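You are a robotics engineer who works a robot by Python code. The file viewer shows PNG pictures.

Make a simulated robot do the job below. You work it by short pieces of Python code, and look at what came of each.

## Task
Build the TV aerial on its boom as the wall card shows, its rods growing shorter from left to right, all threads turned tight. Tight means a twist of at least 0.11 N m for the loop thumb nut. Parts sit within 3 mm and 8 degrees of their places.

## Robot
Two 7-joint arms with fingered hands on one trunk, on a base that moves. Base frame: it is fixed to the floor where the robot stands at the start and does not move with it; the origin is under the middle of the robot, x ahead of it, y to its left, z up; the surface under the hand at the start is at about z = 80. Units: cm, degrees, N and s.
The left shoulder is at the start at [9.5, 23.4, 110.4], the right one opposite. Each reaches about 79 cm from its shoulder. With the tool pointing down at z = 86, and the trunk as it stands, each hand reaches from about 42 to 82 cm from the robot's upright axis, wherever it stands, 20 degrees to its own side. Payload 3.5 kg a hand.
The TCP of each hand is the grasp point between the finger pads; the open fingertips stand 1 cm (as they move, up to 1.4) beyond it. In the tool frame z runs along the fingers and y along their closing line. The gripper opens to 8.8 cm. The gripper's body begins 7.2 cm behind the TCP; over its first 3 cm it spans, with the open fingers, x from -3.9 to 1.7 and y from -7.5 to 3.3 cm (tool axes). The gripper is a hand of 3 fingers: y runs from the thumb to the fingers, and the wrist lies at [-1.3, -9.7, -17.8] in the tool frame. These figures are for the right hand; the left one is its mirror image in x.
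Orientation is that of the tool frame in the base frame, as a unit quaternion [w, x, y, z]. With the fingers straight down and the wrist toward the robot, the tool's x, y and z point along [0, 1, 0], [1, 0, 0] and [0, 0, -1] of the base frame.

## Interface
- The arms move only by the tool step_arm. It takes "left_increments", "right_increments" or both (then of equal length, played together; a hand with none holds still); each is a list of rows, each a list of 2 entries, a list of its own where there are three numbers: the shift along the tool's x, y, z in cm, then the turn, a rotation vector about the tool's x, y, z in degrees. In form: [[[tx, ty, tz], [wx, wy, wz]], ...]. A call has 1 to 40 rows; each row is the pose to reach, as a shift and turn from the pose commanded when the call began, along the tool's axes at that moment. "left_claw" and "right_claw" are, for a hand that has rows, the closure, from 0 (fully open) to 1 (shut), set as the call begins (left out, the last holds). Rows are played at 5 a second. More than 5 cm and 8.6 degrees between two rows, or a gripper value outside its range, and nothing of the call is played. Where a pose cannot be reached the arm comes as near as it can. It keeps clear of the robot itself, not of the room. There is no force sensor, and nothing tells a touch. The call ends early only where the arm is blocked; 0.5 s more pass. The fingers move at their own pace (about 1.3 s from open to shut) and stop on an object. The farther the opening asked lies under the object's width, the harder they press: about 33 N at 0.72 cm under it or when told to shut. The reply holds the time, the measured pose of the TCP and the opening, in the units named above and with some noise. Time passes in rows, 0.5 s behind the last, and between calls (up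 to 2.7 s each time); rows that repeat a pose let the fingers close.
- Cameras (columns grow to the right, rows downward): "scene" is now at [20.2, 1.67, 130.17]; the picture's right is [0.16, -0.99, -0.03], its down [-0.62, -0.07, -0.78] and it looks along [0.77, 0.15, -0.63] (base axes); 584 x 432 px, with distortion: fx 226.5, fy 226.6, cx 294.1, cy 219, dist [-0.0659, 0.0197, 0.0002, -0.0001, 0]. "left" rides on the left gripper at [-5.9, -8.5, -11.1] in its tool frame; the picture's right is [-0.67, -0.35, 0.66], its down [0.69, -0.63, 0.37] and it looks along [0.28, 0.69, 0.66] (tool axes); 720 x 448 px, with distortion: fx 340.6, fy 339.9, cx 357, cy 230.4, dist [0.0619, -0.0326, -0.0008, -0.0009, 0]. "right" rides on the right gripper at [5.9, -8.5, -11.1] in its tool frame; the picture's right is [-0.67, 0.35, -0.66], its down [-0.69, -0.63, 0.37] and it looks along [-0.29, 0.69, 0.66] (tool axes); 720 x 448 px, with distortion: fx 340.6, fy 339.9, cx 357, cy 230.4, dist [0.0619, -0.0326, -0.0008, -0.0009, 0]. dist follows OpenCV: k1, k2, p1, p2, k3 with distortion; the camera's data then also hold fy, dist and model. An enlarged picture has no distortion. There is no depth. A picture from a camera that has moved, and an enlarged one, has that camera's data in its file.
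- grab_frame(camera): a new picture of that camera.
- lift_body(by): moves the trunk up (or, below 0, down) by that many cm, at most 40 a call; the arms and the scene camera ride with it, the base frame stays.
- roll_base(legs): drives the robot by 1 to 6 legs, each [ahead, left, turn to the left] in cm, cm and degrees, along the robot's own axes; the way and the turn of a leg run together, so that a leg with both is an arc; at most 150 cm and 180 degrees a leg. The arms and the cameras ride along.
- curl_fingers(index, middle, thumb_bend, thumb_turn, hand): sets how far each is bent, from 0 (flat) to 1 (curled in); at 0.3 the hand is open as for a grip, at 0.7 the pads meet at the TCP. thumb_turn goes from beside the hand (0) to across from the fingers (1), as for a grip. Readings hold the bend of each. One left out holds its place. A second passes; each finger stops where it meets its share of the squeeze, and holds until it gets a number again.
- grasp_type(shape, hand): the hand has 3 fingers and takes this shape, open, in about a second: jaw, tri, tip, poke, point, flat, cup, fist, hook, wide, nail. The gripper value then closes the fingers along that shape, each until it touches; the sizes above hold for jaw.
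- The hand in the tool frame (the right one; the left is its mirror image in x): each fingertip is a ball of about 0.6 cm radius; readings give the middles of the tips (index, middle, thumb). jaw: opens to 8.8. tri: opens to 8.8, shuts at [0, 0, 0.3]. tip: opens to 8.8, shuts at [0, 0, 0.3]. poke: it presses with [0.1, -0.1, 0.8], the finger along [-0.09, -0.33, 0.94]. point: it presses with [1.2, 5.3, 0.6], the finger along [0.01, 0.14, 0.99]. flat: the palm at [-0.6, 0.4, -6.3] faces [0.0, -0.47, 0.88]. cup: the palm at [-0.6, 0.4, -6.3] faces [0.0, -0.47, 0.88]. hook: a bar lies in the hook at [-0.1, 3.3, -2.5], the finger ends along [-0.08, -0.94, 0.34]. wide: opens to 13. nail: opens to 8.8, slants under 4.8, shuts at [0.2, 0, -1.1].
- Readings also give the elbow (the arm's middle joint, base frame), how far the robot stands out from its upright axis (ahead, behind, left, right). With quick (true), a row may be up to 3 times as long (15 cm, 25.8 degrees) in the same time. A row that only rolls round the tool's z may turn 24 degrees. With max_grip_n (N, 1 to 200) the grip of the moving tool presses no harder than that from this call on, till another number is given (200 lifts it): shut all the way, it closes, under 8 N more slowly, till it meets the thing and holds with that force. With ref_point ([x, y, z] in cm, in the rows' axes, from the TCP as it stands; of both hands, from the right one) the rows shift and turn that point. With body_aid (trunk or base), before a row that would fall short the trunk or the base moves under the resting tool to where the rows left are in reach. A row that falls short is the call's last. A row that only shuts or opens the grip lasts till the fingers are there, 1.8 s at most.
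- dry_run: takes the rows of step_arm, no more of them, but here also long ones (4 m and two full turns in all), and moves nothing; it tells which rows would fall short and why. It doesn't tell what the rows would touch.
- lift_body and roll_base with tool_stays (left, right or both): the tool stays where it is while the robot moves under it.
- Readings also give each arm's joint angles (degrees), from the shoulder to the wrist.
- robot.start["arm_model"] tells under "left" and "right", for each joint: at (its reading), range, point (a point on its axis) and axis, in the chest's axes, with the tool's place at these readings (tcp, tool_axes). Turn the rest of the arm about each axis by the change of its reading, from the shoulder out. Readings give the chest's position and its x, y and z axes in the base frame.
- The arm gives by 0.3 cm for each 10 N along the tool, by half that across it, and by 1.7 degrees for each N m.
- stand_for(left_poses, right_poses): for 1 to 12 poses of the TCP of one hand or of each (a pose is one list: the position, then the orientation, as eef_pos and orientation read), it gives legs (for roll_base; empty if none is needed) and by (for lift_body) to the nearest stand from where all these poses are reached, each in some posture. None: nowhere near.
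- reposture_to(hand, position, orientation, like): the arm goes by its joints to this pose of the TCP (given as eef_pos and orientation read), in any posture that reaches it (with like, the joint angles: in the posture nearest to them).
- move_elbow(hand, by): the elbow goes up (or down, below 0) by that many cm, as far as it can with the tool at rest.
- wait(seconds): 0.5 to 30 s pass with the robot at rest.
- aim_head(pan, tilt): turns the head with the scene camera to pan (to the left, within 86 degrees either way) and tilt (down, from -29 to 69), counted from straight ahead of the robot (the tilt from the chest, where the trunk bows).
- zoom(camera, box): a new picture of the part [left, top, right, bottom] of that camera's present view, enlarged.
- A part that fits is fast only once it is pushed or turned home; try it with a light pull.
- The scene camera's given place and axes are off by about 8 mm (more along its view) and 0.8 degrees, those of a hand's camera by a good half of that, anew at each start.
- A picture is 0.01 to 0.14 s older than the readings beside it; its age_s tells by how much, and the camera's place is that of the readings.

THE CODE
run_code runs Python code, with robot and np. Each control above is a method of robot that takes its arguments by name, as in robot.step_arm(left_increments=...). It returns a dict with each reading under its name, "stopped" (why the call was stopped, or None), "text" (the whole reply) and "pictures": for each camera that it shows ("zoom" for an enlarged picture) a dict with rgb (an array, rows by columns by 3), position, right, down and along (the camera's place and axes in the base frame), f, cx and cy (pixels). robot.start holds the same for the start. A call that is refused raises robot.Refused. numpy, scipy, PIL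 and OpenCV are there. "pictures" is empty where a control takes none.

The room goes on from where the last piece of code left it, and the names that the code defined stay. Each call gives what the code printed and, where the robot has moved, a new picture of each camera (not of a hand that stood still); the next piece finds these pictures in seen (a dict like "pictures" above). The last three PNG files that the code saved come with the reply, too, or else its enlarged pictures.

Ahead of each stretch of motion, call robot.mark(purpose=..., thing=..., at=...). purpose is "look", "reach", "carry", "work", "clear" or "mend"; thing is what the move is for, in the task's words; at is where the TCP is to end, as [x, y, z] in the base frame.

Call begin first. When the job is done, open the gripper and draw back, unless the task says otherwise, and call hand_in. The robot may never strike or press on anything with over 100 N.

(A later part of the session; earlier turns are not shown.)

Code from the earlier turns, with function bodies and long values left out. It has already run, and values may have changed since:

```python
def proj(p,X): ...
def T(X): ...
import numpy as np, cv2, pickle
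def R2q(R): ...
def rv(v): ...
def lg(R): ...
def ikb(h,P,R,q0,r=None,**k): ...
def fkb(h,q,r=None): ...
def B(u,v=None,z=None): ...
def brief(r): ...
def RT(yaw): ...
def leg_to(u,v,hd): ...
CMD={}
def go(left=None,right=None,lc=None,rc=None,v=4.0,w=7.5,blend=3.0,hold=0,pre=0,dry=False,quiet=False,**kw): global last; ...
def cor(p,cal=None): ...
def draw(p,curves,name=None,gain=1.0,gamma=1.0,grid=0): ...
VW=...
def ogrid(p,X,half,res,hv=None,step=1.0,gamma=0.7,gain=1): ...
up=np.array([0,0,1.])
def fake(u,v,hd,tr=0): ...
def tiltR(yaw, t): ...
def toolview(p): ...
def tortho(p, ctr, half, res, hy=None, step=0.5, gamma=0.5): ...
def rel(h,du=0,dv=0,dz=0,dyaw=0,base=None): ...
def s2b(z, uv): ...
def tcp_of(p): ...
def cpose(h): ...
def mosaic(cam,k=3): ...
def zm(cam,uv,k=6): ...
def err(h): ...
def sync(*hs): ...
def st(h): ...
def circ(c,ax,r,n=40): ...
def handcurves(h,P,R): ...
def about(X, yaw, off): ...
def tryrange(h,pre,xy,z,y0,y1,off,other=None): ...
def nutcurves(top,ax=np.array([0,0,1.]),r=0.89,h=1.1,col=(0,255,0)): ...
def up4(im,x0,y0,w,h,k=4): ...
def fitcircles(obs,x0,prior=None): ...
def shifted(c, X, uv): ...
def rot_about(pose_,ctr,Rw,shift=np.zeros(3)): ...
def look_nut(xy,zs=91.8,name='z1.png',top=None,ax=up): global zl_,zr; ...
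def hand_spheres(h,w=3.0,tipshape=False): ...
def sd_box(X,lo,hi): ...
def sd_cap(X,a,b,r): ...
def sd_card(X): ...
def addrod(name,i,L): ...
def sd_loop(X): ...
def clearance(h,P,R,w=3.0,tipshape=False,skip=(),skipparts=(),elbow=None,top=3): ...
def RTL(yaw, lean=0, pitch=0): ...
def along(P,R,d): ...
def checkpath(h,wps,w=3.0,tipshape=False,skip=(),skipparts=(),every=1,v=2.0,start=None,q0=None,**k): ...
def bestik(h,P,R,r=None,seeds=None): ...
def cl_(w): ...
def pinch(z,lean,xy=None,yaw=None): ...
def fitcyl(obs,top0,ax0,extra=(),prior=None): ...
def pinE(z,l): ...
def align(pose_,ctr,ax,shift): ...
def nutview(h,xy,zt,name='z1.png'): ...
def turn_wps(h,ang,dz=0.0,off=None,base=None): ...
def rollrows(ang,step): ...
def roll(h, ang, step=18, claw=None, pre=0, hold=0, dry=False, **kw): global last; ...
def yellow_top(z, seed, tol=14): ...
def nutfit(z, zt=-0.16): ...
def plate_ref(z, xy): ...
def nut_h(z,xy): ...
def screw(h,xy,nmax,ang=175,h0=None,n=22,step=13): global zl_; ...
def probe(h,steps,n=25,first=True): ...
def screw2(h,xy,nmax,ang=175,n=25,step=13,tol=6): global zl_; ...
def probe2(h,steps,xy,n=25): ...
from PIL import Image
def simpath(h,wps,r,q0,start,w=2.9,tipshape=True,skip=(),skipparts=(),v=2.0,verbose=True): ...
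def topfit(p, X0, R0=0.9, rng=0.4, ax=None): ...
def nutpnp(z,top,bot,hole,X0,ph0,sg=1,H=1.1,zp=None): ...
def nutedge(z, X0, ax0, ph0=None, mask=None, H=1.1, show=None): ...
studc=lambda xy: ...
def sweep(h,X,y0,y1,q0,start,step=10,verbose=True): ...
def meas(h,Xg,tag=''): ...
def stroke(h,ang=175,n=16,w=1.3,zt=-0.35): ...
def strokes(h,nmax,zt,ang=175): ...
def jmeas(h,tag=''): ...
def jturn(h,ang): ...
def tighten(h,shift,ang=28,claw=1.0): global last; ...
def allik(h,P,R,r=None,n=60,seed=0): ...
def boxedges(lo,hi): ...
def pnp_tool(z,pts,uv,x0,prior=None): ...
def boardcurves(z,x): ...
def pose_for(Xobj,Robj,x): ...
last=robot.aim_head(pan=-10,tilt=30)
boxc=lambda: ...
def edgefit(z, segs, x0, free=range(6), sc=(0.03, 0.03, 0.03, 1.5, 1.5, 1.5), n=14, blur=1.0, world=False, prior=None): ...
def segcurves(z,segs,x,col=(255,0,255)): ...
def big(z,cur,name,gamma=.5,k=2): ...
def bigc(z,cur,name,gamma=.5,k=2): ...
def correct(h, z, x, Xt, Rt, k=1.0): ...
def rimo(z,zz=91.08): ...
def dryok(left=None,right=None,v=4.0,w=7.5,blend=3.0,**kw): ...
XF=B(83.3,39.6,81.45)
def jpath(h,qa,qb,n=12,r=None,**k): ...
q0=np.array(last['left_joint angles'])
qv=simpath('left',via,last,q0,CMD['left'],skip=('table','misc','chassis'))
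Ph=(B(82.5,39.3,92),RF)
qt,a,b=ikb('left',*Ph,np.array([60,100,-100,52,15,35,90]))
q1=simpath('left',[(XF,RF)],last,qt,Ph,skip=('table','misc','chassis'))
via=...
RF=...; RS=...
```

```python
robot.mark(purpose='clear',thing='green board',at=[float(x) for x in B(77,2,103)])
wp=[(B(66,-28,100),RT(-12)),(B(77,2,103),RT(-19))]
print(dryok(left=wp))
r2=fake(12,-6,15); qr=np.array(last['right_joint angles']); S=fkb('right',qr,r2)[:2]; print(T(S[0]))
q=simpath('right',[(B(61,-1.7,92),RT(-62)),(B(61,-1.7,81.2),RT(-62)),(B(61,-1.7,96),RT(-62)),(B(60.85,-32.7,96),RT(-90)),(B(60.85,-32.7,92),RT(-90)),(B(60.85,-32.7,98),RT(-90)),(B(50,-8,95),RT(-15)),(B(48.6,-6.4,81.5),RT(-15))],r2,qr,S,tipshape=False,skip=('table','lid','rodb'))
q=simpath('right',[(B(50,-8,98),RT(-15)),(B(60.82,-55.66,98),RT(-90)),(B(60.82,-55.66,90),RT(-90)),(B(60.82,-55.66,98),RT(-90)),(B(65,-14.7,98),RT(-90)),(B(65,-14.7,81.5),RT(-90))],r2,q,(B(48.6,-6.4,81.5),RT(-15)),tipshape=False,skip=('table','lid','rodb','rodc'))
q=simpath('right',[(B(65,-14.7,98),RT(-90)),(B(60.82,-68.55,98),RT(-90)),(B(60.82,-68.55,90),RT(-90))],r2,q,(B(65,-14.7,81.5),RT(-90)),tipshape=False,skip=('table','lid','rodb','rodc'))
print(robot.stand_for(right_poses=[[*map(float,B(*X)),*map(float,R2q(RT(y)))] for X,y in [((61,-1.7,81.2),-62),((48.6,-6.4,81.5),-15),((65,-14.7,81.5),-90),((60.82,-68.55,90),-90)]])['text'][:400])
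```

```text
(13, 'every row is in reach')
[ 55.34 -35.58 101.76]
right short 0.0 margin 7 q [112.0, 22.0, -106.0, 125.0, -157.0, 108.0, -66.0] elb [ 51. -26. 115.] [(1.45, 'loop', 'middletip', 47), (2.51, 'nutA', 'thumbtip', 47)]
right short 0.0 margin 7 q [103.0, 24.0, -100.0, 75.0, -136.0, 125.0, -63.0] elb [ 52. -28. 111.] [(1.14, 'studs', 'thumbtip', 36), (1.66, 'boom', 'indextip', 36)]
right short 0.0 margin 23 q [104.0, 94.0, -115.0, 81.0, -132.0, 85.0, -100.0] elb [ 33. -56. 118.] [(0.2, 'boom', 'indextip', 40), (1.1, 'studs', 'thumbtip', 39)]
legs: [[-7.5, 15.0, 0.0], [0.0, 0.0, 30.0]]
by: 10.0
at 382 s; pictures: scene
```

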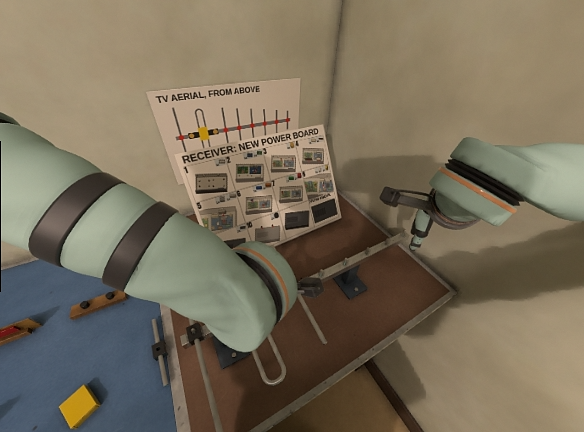

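```python
go(left=wp,quiet=True)
robot.mark(purpose='reach',thing='yellow lid',at=[float(x) for x in B(61,-1.7,81.2)])
last=robot.roll_base(legs=[leg_to(10,-6,15)]); sync(); brief(last)
VW['SN']=mosaic('scene'); Image.fromarray(draw(VW['SN'],[],gamma=.7,grid=100)).save('z2.png')
```

```text
t=387.3 stop=None
 left: T=[ 54.82  34.06 103.19] rot=[-0.3 -0.4  0.7] w=1.81 q=[113, 119, -90, 125, 109, -71, 54] elb=[ 19.  47. 119.]
 right: T=[ 54.03 -34.99 101.24] rot=[  0.2  -0.6 -40.7] w=2.76 q=[131, 92, -105, 137, -139, 109, -106] elb=[ 31. -54. 124.]
 base T=[10.23 -5.83] hd=15.0 chest=[ 13.78  -5.57 109.21] cx=[0.9446, 0.2532, -0.209] travel=[-17.3, 28.2] out=[48.2, 26.0, 59.7, 55.2]
at 387 s; pictures: scene, right, left, z2.png
```

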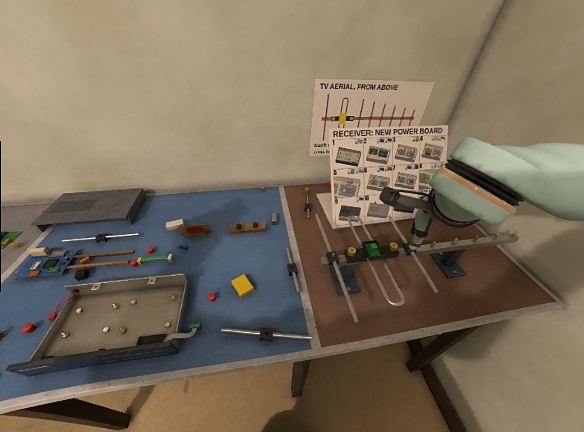

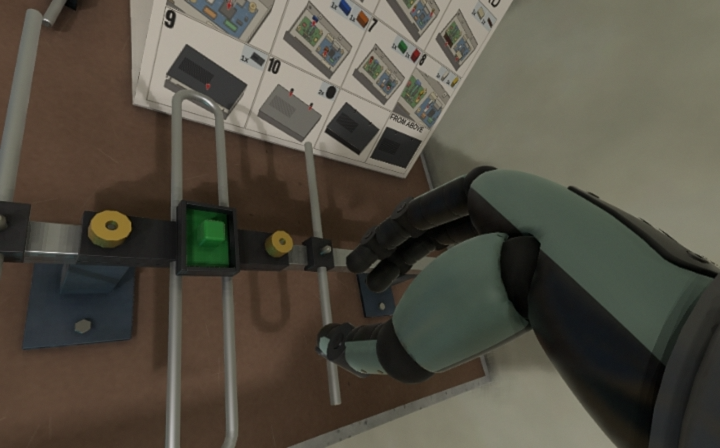

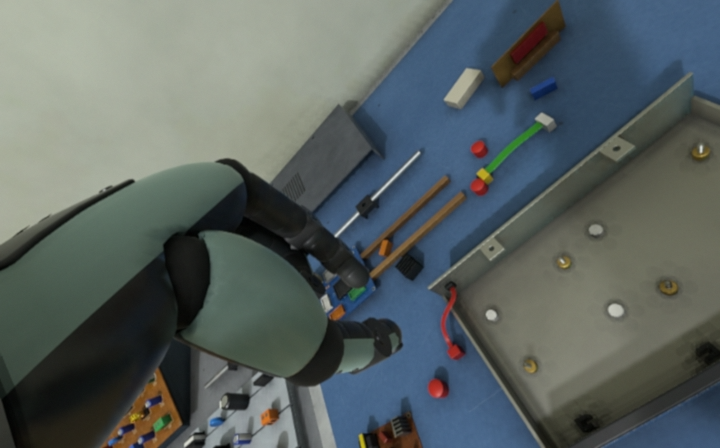

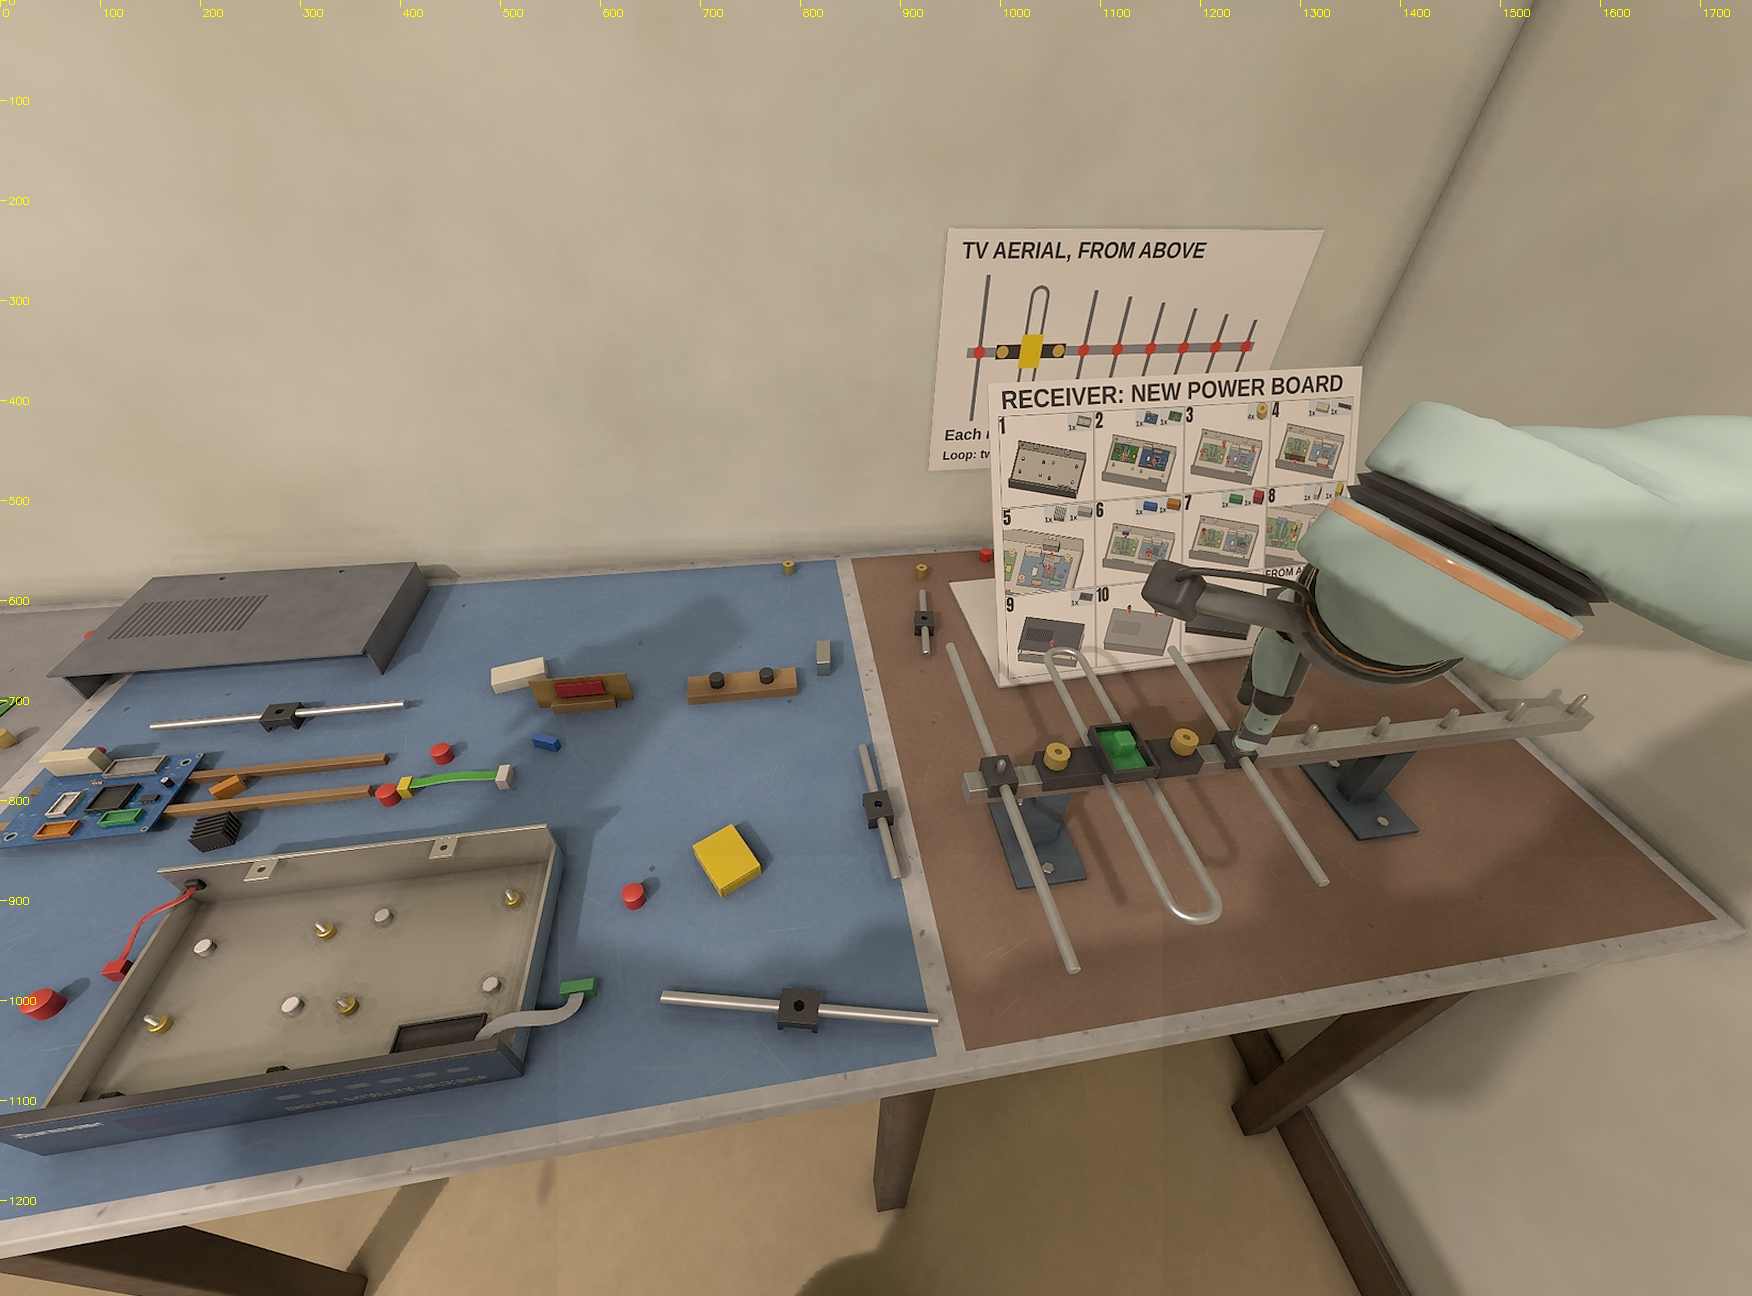

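```python
VW['LN']=mosaic('left'); VW['RQ']=mosaic('right')
a=zm('scene',(32,250),10); b=zm('scene',(243,287),10); VW['Slid']=b
Image.fromarray(np.hstack([draw(a,[],gamma=.7),draw(b,[],gamma=.7,grid=50)])).save('z1.png')
t=[ogrid(cor(VW[k]),B(61.5,-1.5,81.3),4.5,0.02,step=1) for k in ('LK','LL2','Slid','SM')]
Image.fromarray(np.vstack([np.hstack(t[:2]),np.hstack(t[2:])])).save('z2.png')
Image.fromarray(ogrid(cor(VW['LN']),B(76,30,81.2),14,0.03,hv=18,step=2)).save('z3.png')
```

```text
at 387 s; pictures: z1.png, z2.png, z3.png
```

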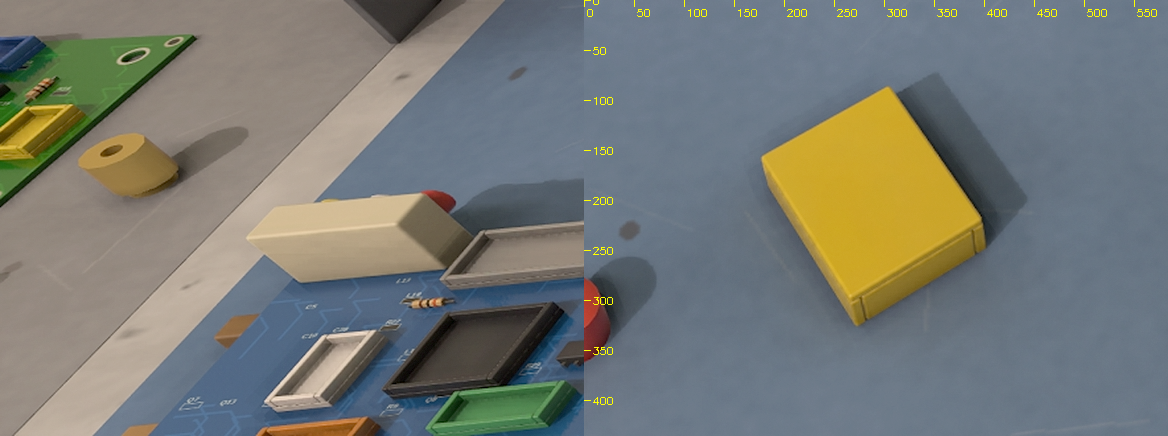

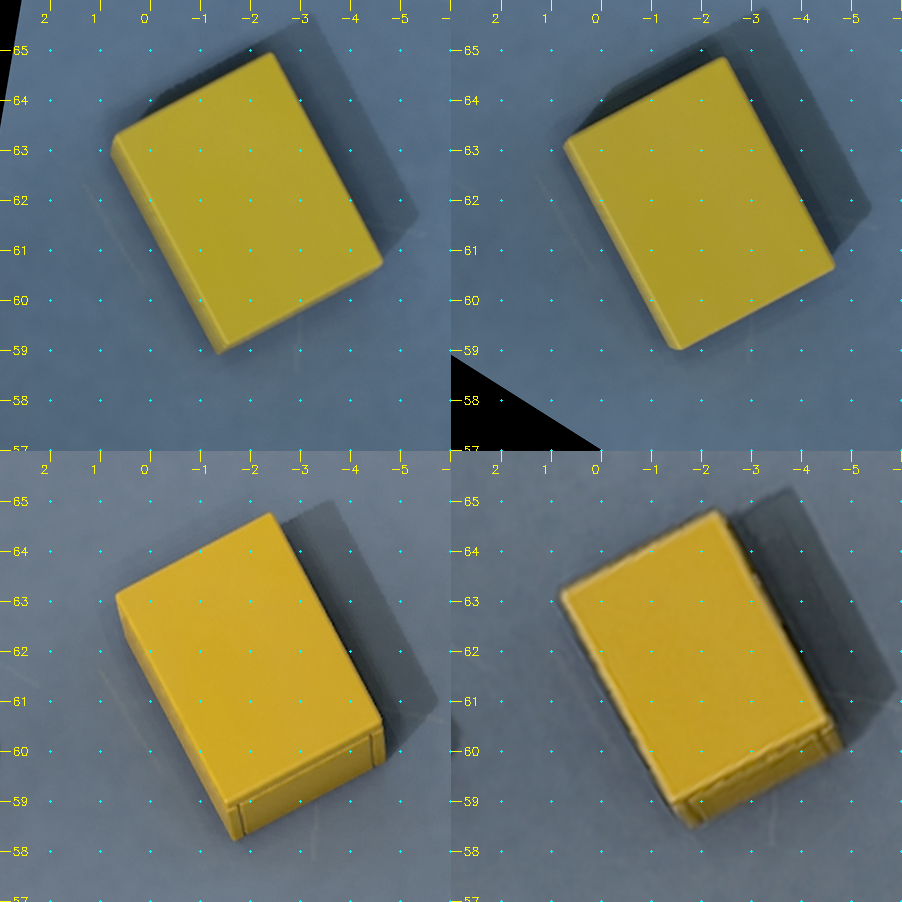

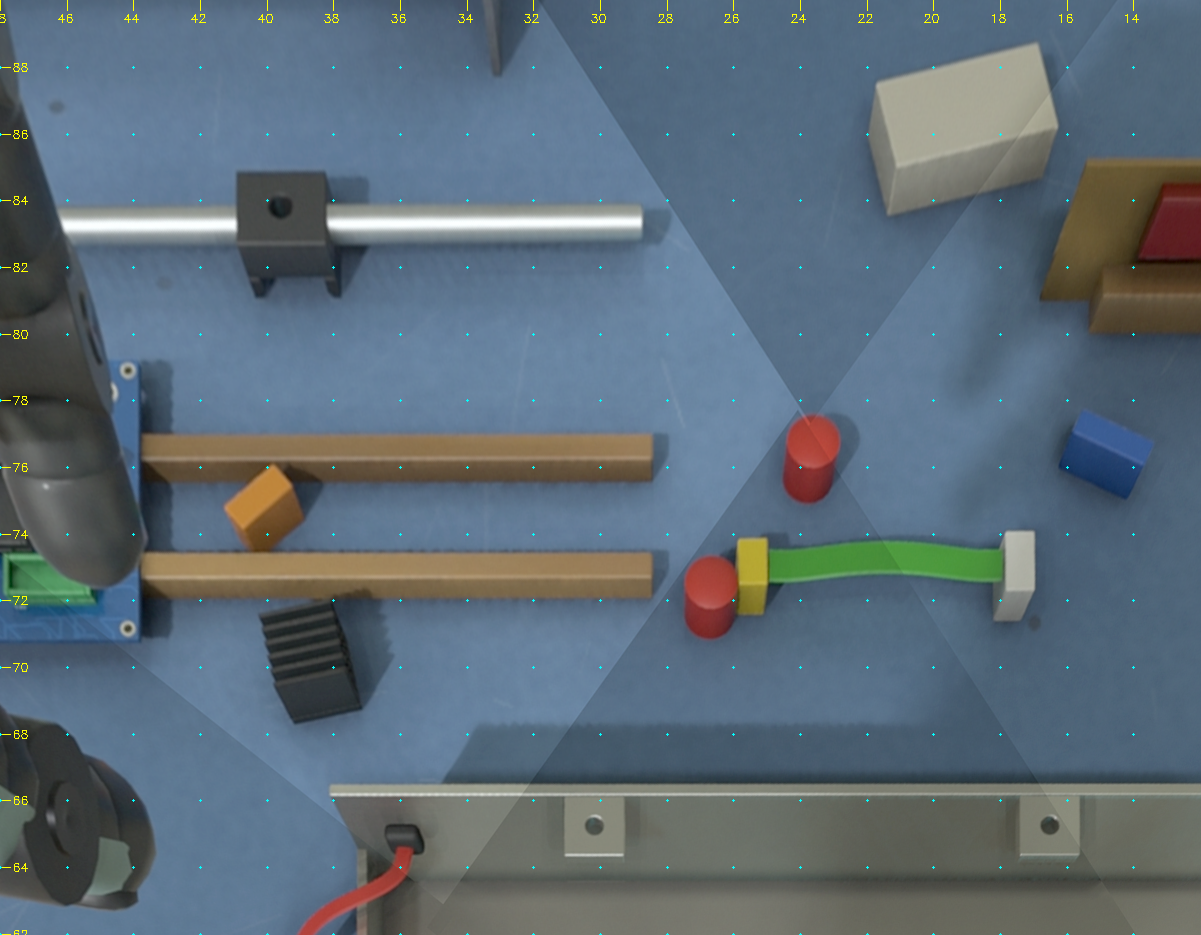

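```python
YL=-62.4; XL=B(61.9,-1.97,81.3)
RLd=RT(YL); PLd=np.r_[XL[:2],81.0]-RLd@np.array([-0.1,-0.12,0])
robot.mark(purpose='reach',thing='yellow lid',at=[float(x) for x in PLd])
wp=[(PLd+B(-2,-8,14),RT(-58)),(PLd+up*7,RLd),(PLd+up*2.2,RLd)]
print(dryok(right=wp)); simpath('right',wp,last,last['right_joint angles'],CMD['right'],w=4.8,tipshape=False,skip=('table','lid'))
go(right=wp,rc=cl_(4.8),max_grip_n=200)
z=zm('right',(330,310),2.5); VW['Rl1']=z
Image.fromarray(np.hstack([draw(z,[],gamma=.7,grid=50),ogrid(cor(z),XL,3.6,0.016,step=1)[:450]])).save('z1.png')
```

```text
(13, 'every row is in reach')
right short 0.0 margin 8 q [111.0, 9.0, -101.0, 70.0, -135.0, 117.0, -75.0] elb [ 48. -19. 112.] []
t=390.3 stop=None
 left: T=[ 54.88  34.05 103.24] rot=[-0.2 -0.1  0.7] w=1.81 q=[113, 119, -90, 125, 110, -72, 55] elb=[ 19.  47. 119.]
 right: T=[62.15 -2.23 83.07] rot=[ -0.3  -0.2 -62.3] w=4.63 q=[112, 10, -102, 72, -134, 117, -73] elb=[ 49. -20. 113.]
 base T=[10.25 -5.84] hd=15.0 chest=[ 14.16  -5.54 109.19] cx=[0.9439, 0.2526, -0.2125] travel=[-17.3, 28.2] out=[55.2, 25.9, 59.8, 30.6]
  err right [ 0.11 -0.2  -0.13] [-0.36 -0.02  0.11]
at 390 s; pictures: scene, right, z1.png
```

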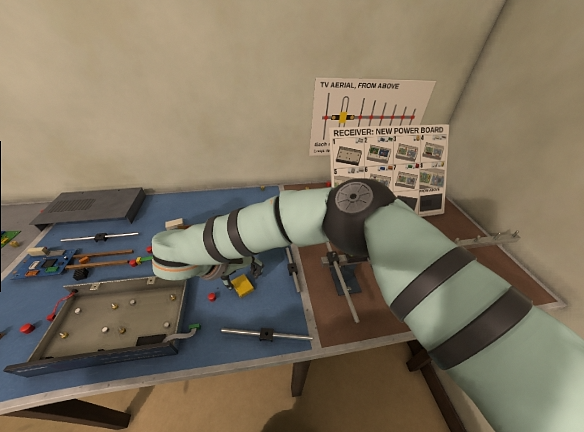

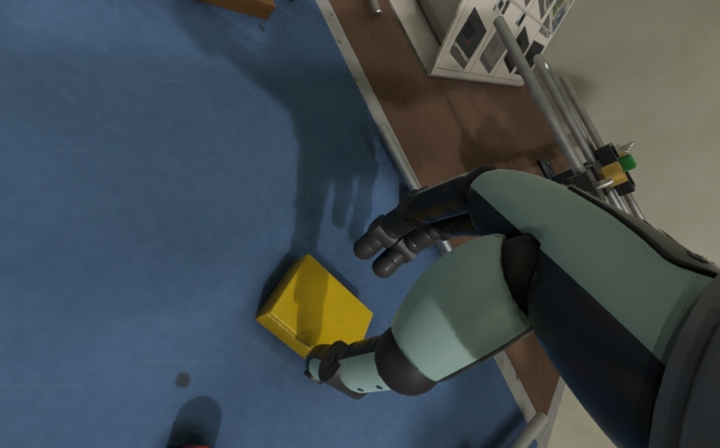

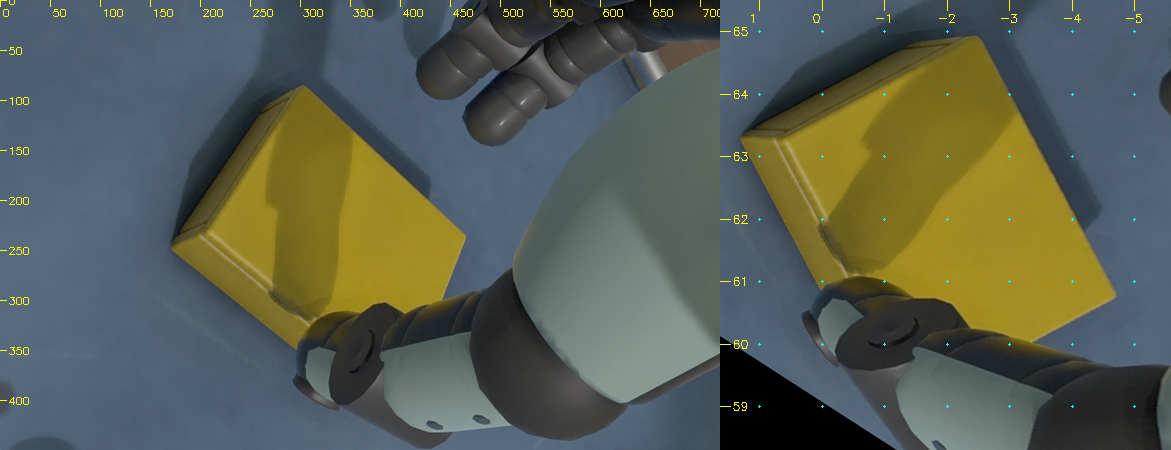

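```python
def aim(h,z,X,off,Rn=None):
    # command pose that brings tool point off to X, as seen in picture z
    P,R=z['tcp']; Pc,Rc=CMD[h]; Rn=Rc if Rn is None else Rn
    return (Pc+(X-Rn@np.array(off,float))-P,Rn)
tg=aim('right',z,B(62.0,-2.03,81.3),(-0.1,-0.1,-0.3)); print(T(tg[0]))
go(right=[tg],v=1.5,quiet=True)
robot.mark(purpose='carry',thing='yellow lid',at=[float(x) for x in B(60.85,-32.73,92.1)])
go(right=[rel('right',dz=4)],rc=cl_(3.05),pre=3,v=1.5)
print(last['right_fingertips'])
z=zm('right',(345,305),2.5); VW['Rl2']=z; bigc(z,[],'z1.png',gamma=.7); big(z,[],'z1.png',gamma=.7)
```

```text
[61.99 -1.68 81.17]
t=394.0 stop=None
 left: T=[ 54.89  34.04 103.22] rot=[-0.2 -0.1  0.7] w=1.81 q=[113, 119, -90, 125, 110, -72, 55] elb=[ 19.  47. 119.]
 right: T=[62.13 -2.05 85.31] rot=[ -0.2  -0.1 -62.3] w=3.14 q=[115, 11, -101, 73, -132, 118, -74] elb=[ 48. -19. 115.]
 base T=[10.25 -5.84] hd=15.0 chest=[ 14.16  -5.53 109.19] cx=[0.9439, 0.2525, -0.2126] travel=[-17.3, 28.2] out=[54.9, 25.9, 59.8, 30.6]
  err right [ 0.14 -0.37  0.14] [-0.26  0.02  0.11]
[[0.49, 2.15, 0.27], [-1.01, 2.17, 0.31], [0.02, -2.23, 0.2]]
at 394 s; pictures: scene, right, z1.png
```

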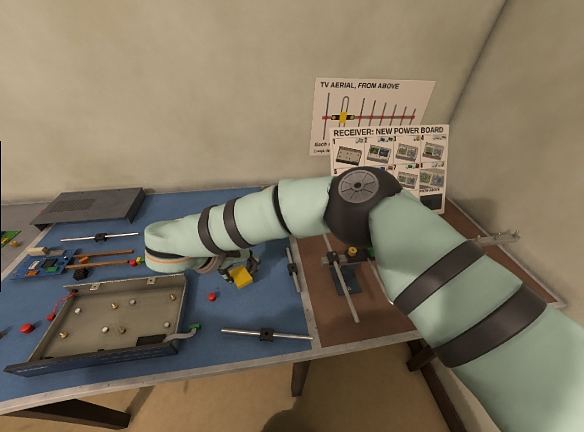

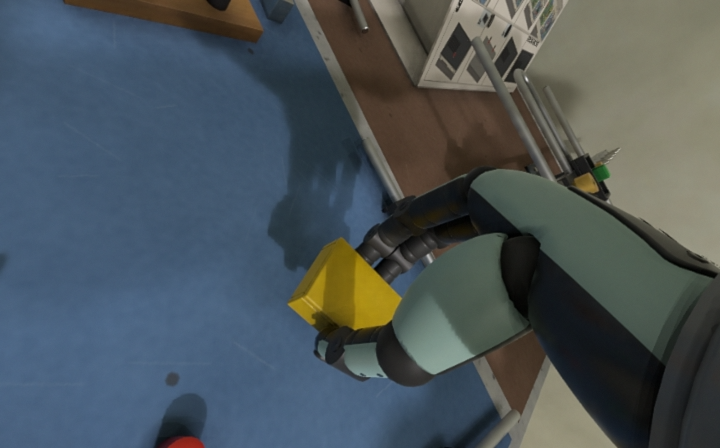

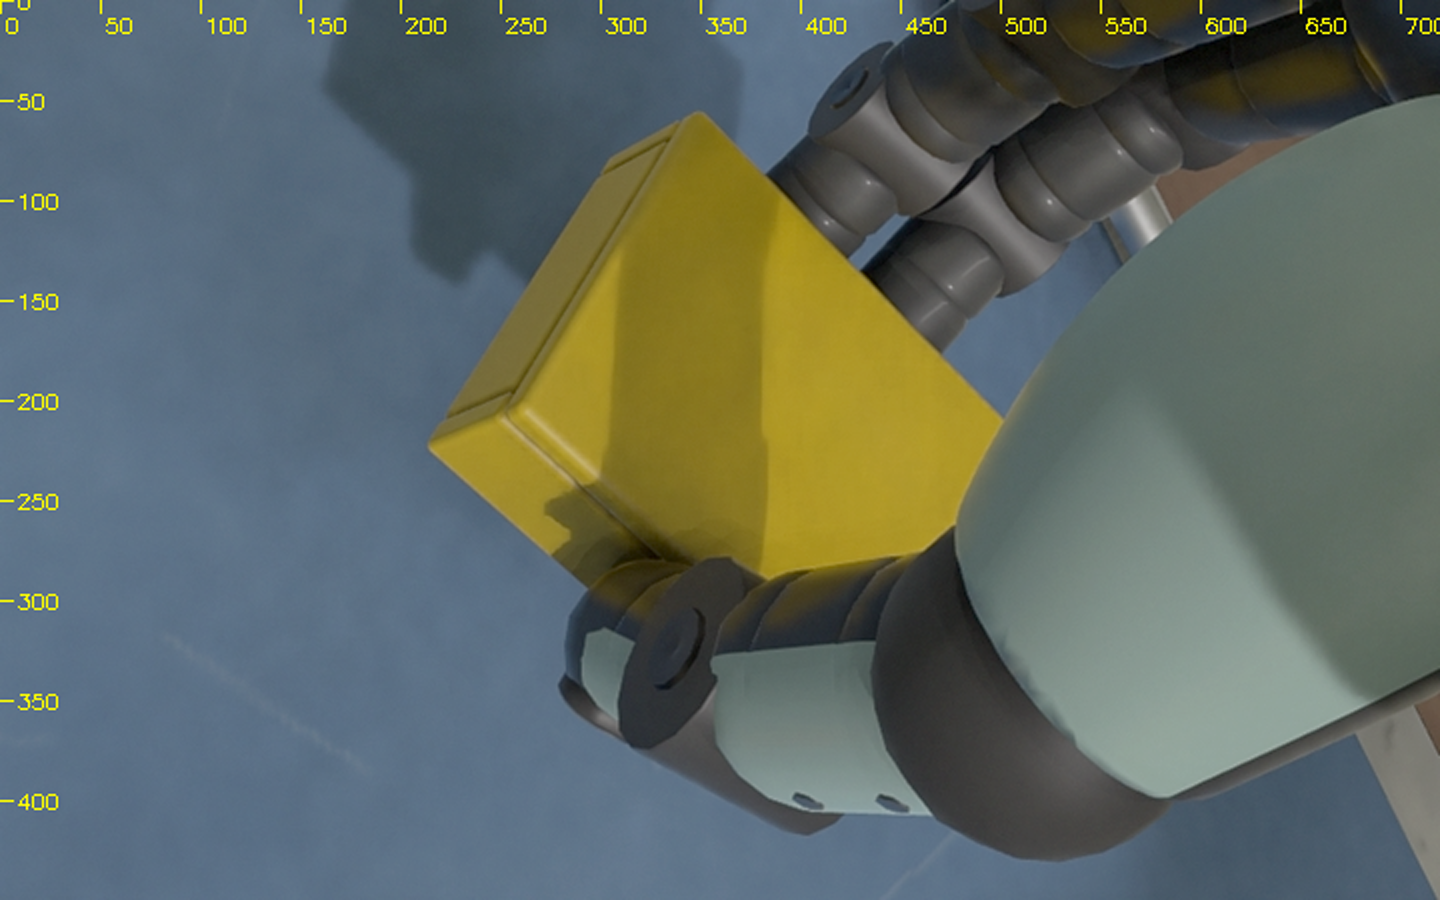

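```python
LA_,LB_,LH=2.375,1.8,1.25
x,e=pnp_tool(z,[(LA_,LB_,0),(LA_,-LB_,0),(LA_,-LB_,LH),(LA_,LB_,LH)],[(349,53),(260,203),(213,222),(303,81)],[-0.1,-0.1,-0.3,0,0,0]); print(x,e)
LSEG=[((LA_,LB_,0),(-2.0,LB_,0)),((LA_,-LB_,LH),(0.5,-LB_,LH)),((LA_,-LB_,LH),(LA_,LB_,LH)),((LA_,LB_,0),(LA_,LB_,LH)),((LA_,-LB_,0.2),(0.3,-LB_,0.2)),((LA_,-LB_,0.2),(LA_,LB_,0.2))]
LX,s=edgefit(z,LSEG,x); print(LX,s)
bigc(z,segcurves(z,LSEG,LX),'z1.png',gamma=.7)
Ph,Rh=pose_for(B(60.85,-32.73,93.6),RT(-90),np.r_[LX[:3],LX[3:]*[.5,.5,1]]); print(T(Ph),lg(Rh@RT(-90).T))
wp=[(B(62,-4,95),RT(-66)),(Ph+B(0,5,3.2),Rh),(Ph,Rh)]
print(dryok(right=wp))
go(right=wp,v=3.5)
z=zm('right',(325,305),2.5); VW['Rl3']=z
LX,s=edgefit(z,LSEG,LX); print(LX,s); P,R=z['tcp']; print(T(P+R@LX[:3]),lg(R@rv(LX[3:])@RT(-90).T))
bigc(z,segcurves(z,LSEG,LX)+boxc(),'z2.png',gamma=.5)
Image.fromarray(ogrid(cor(z),B(61.3,-32.2,91.08),3.6,0.009,step=.5,gamma=.45)).save('z3.png')
```

```text
[-0.15 -0.2  -0.41  3.3   1.83  1.28] [-0.8  1.5  0.5 -1.1 -0.5  1.3  0.9 -1.7]
[-0.16 -0.14 -0.4   1.35  1.03  0.83] 11.702085525037754
[ 61.01 -32.88  93.2 ] [-0.79  0.32  0.83]
(12, 'every row is in reach')
t=397.3 stop=None
 left: T=[ 54.9   34.02 103.24] rot=[-0.2 -0.1  0.7] w=1.81 q=[114, 119, -90, 125, 110, -72, 54] elb=[ 19.  46. 119.]
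 right: T=[ 61.09 -33.3   93.39] rot=[ -1.2  -0.7 -89. ] w=3.19 q=[120, 63, -110, 106, -132, 123, -72] elb=[ 43. -44. 122.]
 base T=[10.25 -5.84] hd=15.0 chest=[ 14.16  -5.55 109.  ] cx=[0.9434, 0.2526, -0.215] travel=[-17.3, 28.2] out=[58.3, 25.9, 59.7, 46.3]
  err right [ 0.08 -0.42  0.19] [-0.41 -0.02  0.15]
[-0.11 -0.14 -0.35 -0.13  0.49  0.04] 12.735721852616713
[ 61.02 -33.1   93.66] [-1.08 -0.25  0.94]
at 397 s; pictures: scene, right, z1.png, z2.png, z3.png
```

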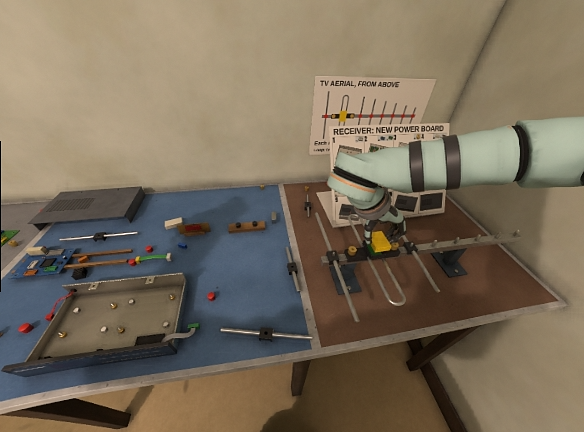

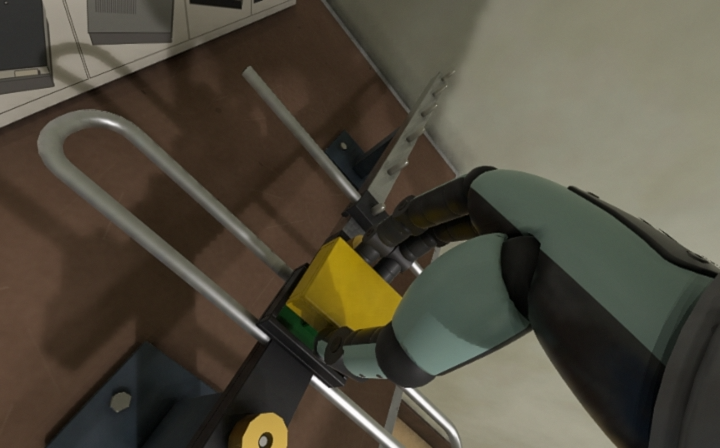

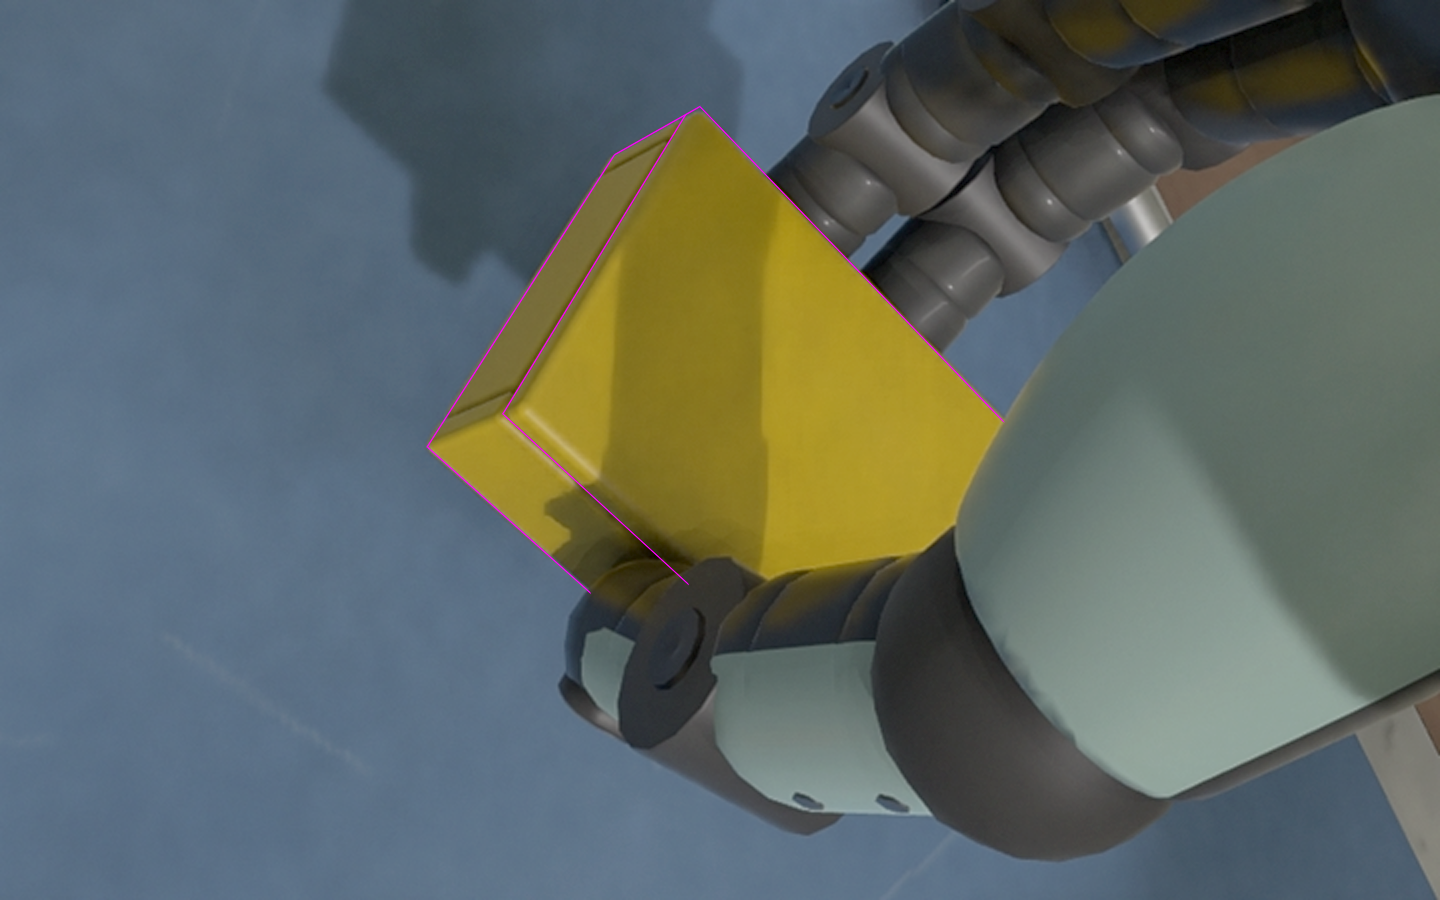

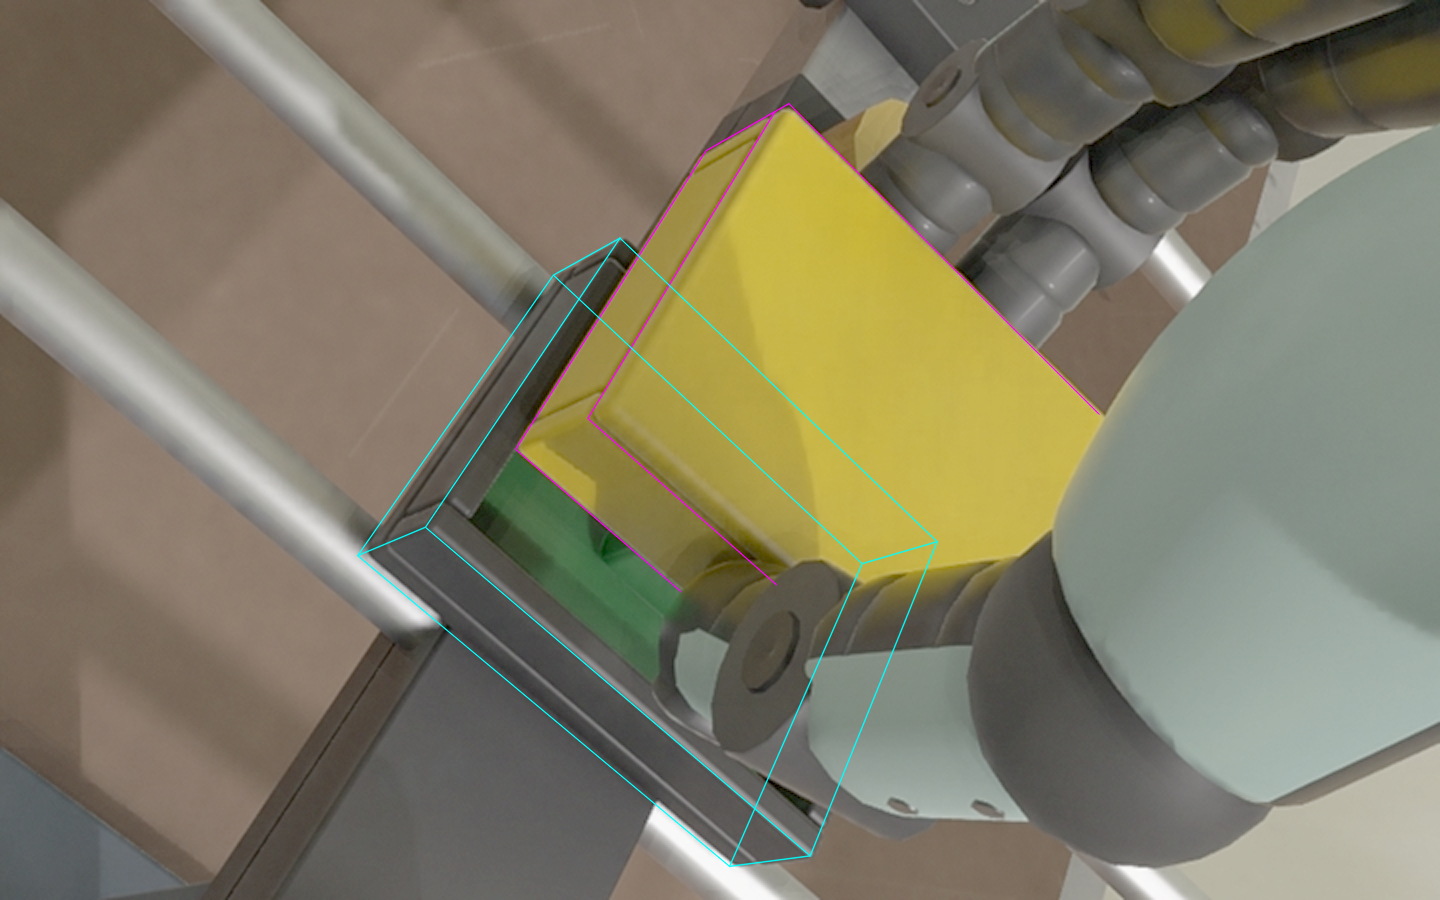

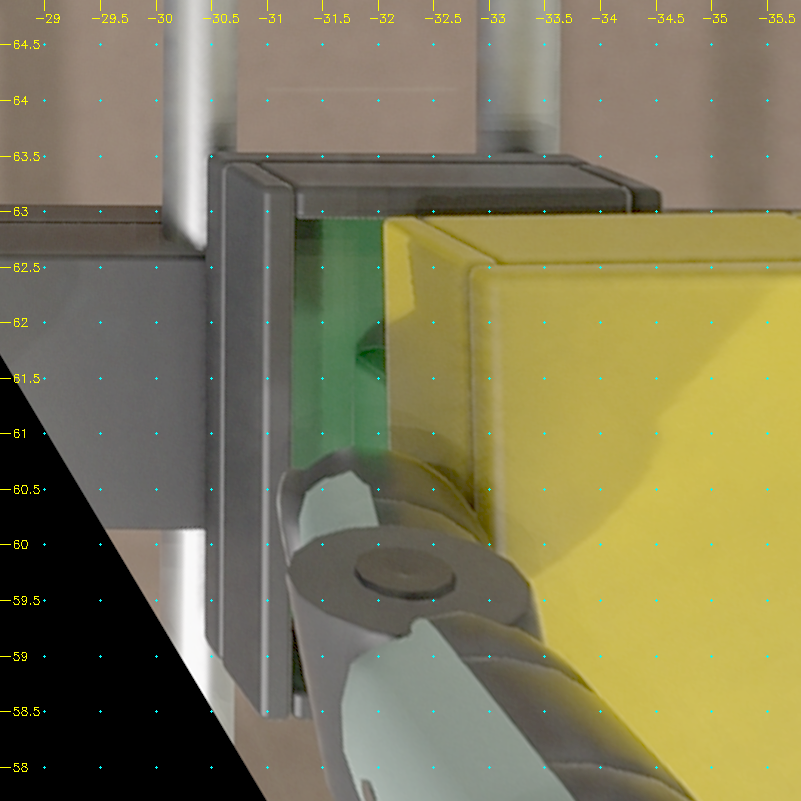

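```python
tg=correct('right',z,LX,B(60.83,-32.75,92.55),RT(-90.3),k=0.9)
go(right=[(tg[0]+up*0.5,tg[1]),tg],v=0.6,blend=0.3,quiet=True)
z=zm('right',(325,305),2.5); VW['Rl4']=z
LX,s=edgefit(z,LSEG,LX); print(LX,s); P,R=z['tcp']; print(T(P+R@LX[:3]),lg(R@rv(LX[3:])@RT(-90).T),T(err('right')[0]))
zs=zm('scene',proj(cor(VW['SN']),B(60.85,-32.73,91.3))/3,12)
Image.fromarray(np.hstack([ogrid(cor(z),B(61.3,-32.2,91.08),3.6,0.009,step=.5,gamma=.45),cv2.resize(draw(zs,[],gamma=.6),None,fx=2,fy=2,interpolation=cv2.INTER_CUBIC)[30:831,200:1000]])).save('z3.png')
```

```text
[-0.1  -0.12 -0.37 -0.25  1.21  0.31] 13.651834127901848
[ 60.83 -32.54  92.52] [-0.04 -0.74 -0.65] [ 0.11 -0.14  0.05]
at 399 s; pictures: scene, right, z3.png
```

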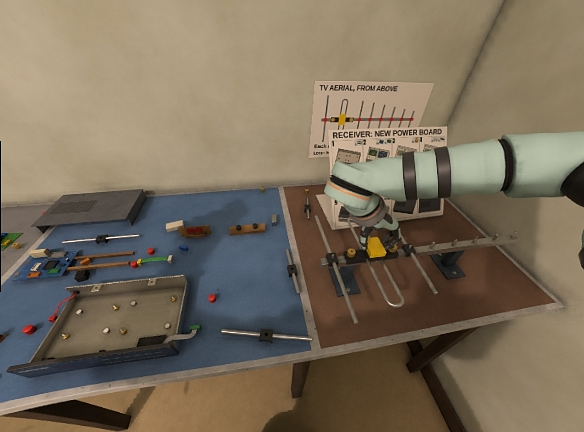

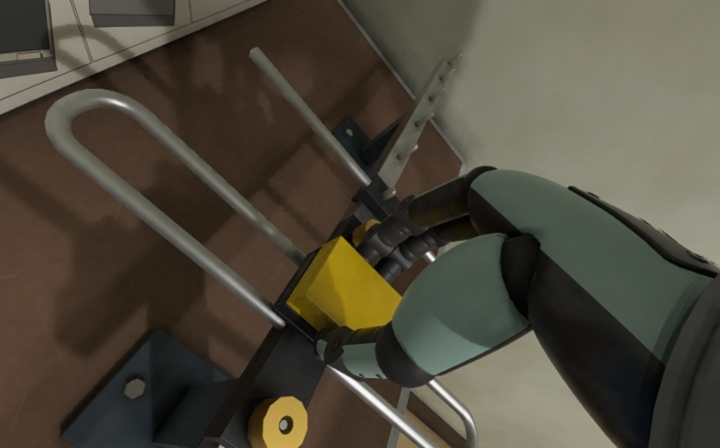

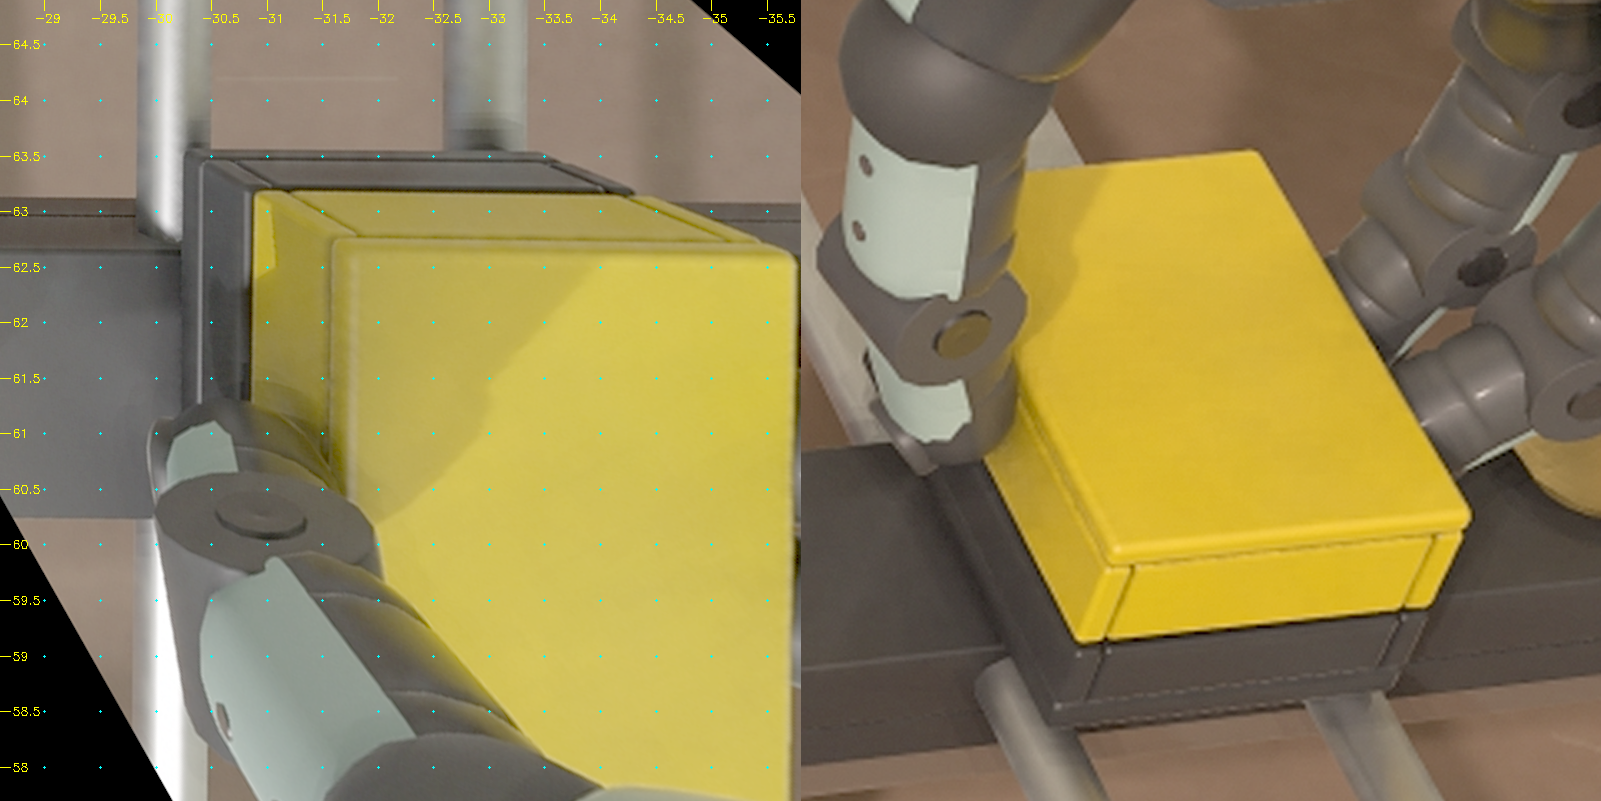

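```python
robot.mark(purpose='work',thing='yellow lid',at=[float(x) for x in CMD['right'][0]-up*1.1])
def lidview(name=None):
    z=zm('right',(325,305),2.5); x,s=edgefit(z,LSEG,LX); P,R=z['tcp']; print('lid',x,T(P+R@x[:3]),lg(R@rv(x[3:])@RT(-90).T),'err',T(err('right')[0]),last['right_fingertips'])
    zs=zm('scene',proj(cor(VW['SN']),B(60.85,-32.73,91.3))/3,12)
    im=np.hstack([ogrid(cor(z),B(61.3,-32.2,91.08),3.0,0.014,step=.5,gamma=.45)[:428],draw(zs,[],gamma=.6)[:428]])
    return im
go(right=[rel('right',dz=-1.15)],v=0.5,quiet=True); a=lidview()
Image.fromarray(a).save('z1.png')
```

```text
lid [-0.09 -0.22 -0.03  2.55 -1.43  1.03] [ 60.92 -32.51  91.53] [ 2.14  2.28 -1.38] err [ 0.19 -0.22  0.55] [[0.49, 2.1, 0.25], [-0.89, 2.23, 0.29], [-0.05, -2.29, 0.25]]
at 400 s; pictures: scene, right, z1.png
```

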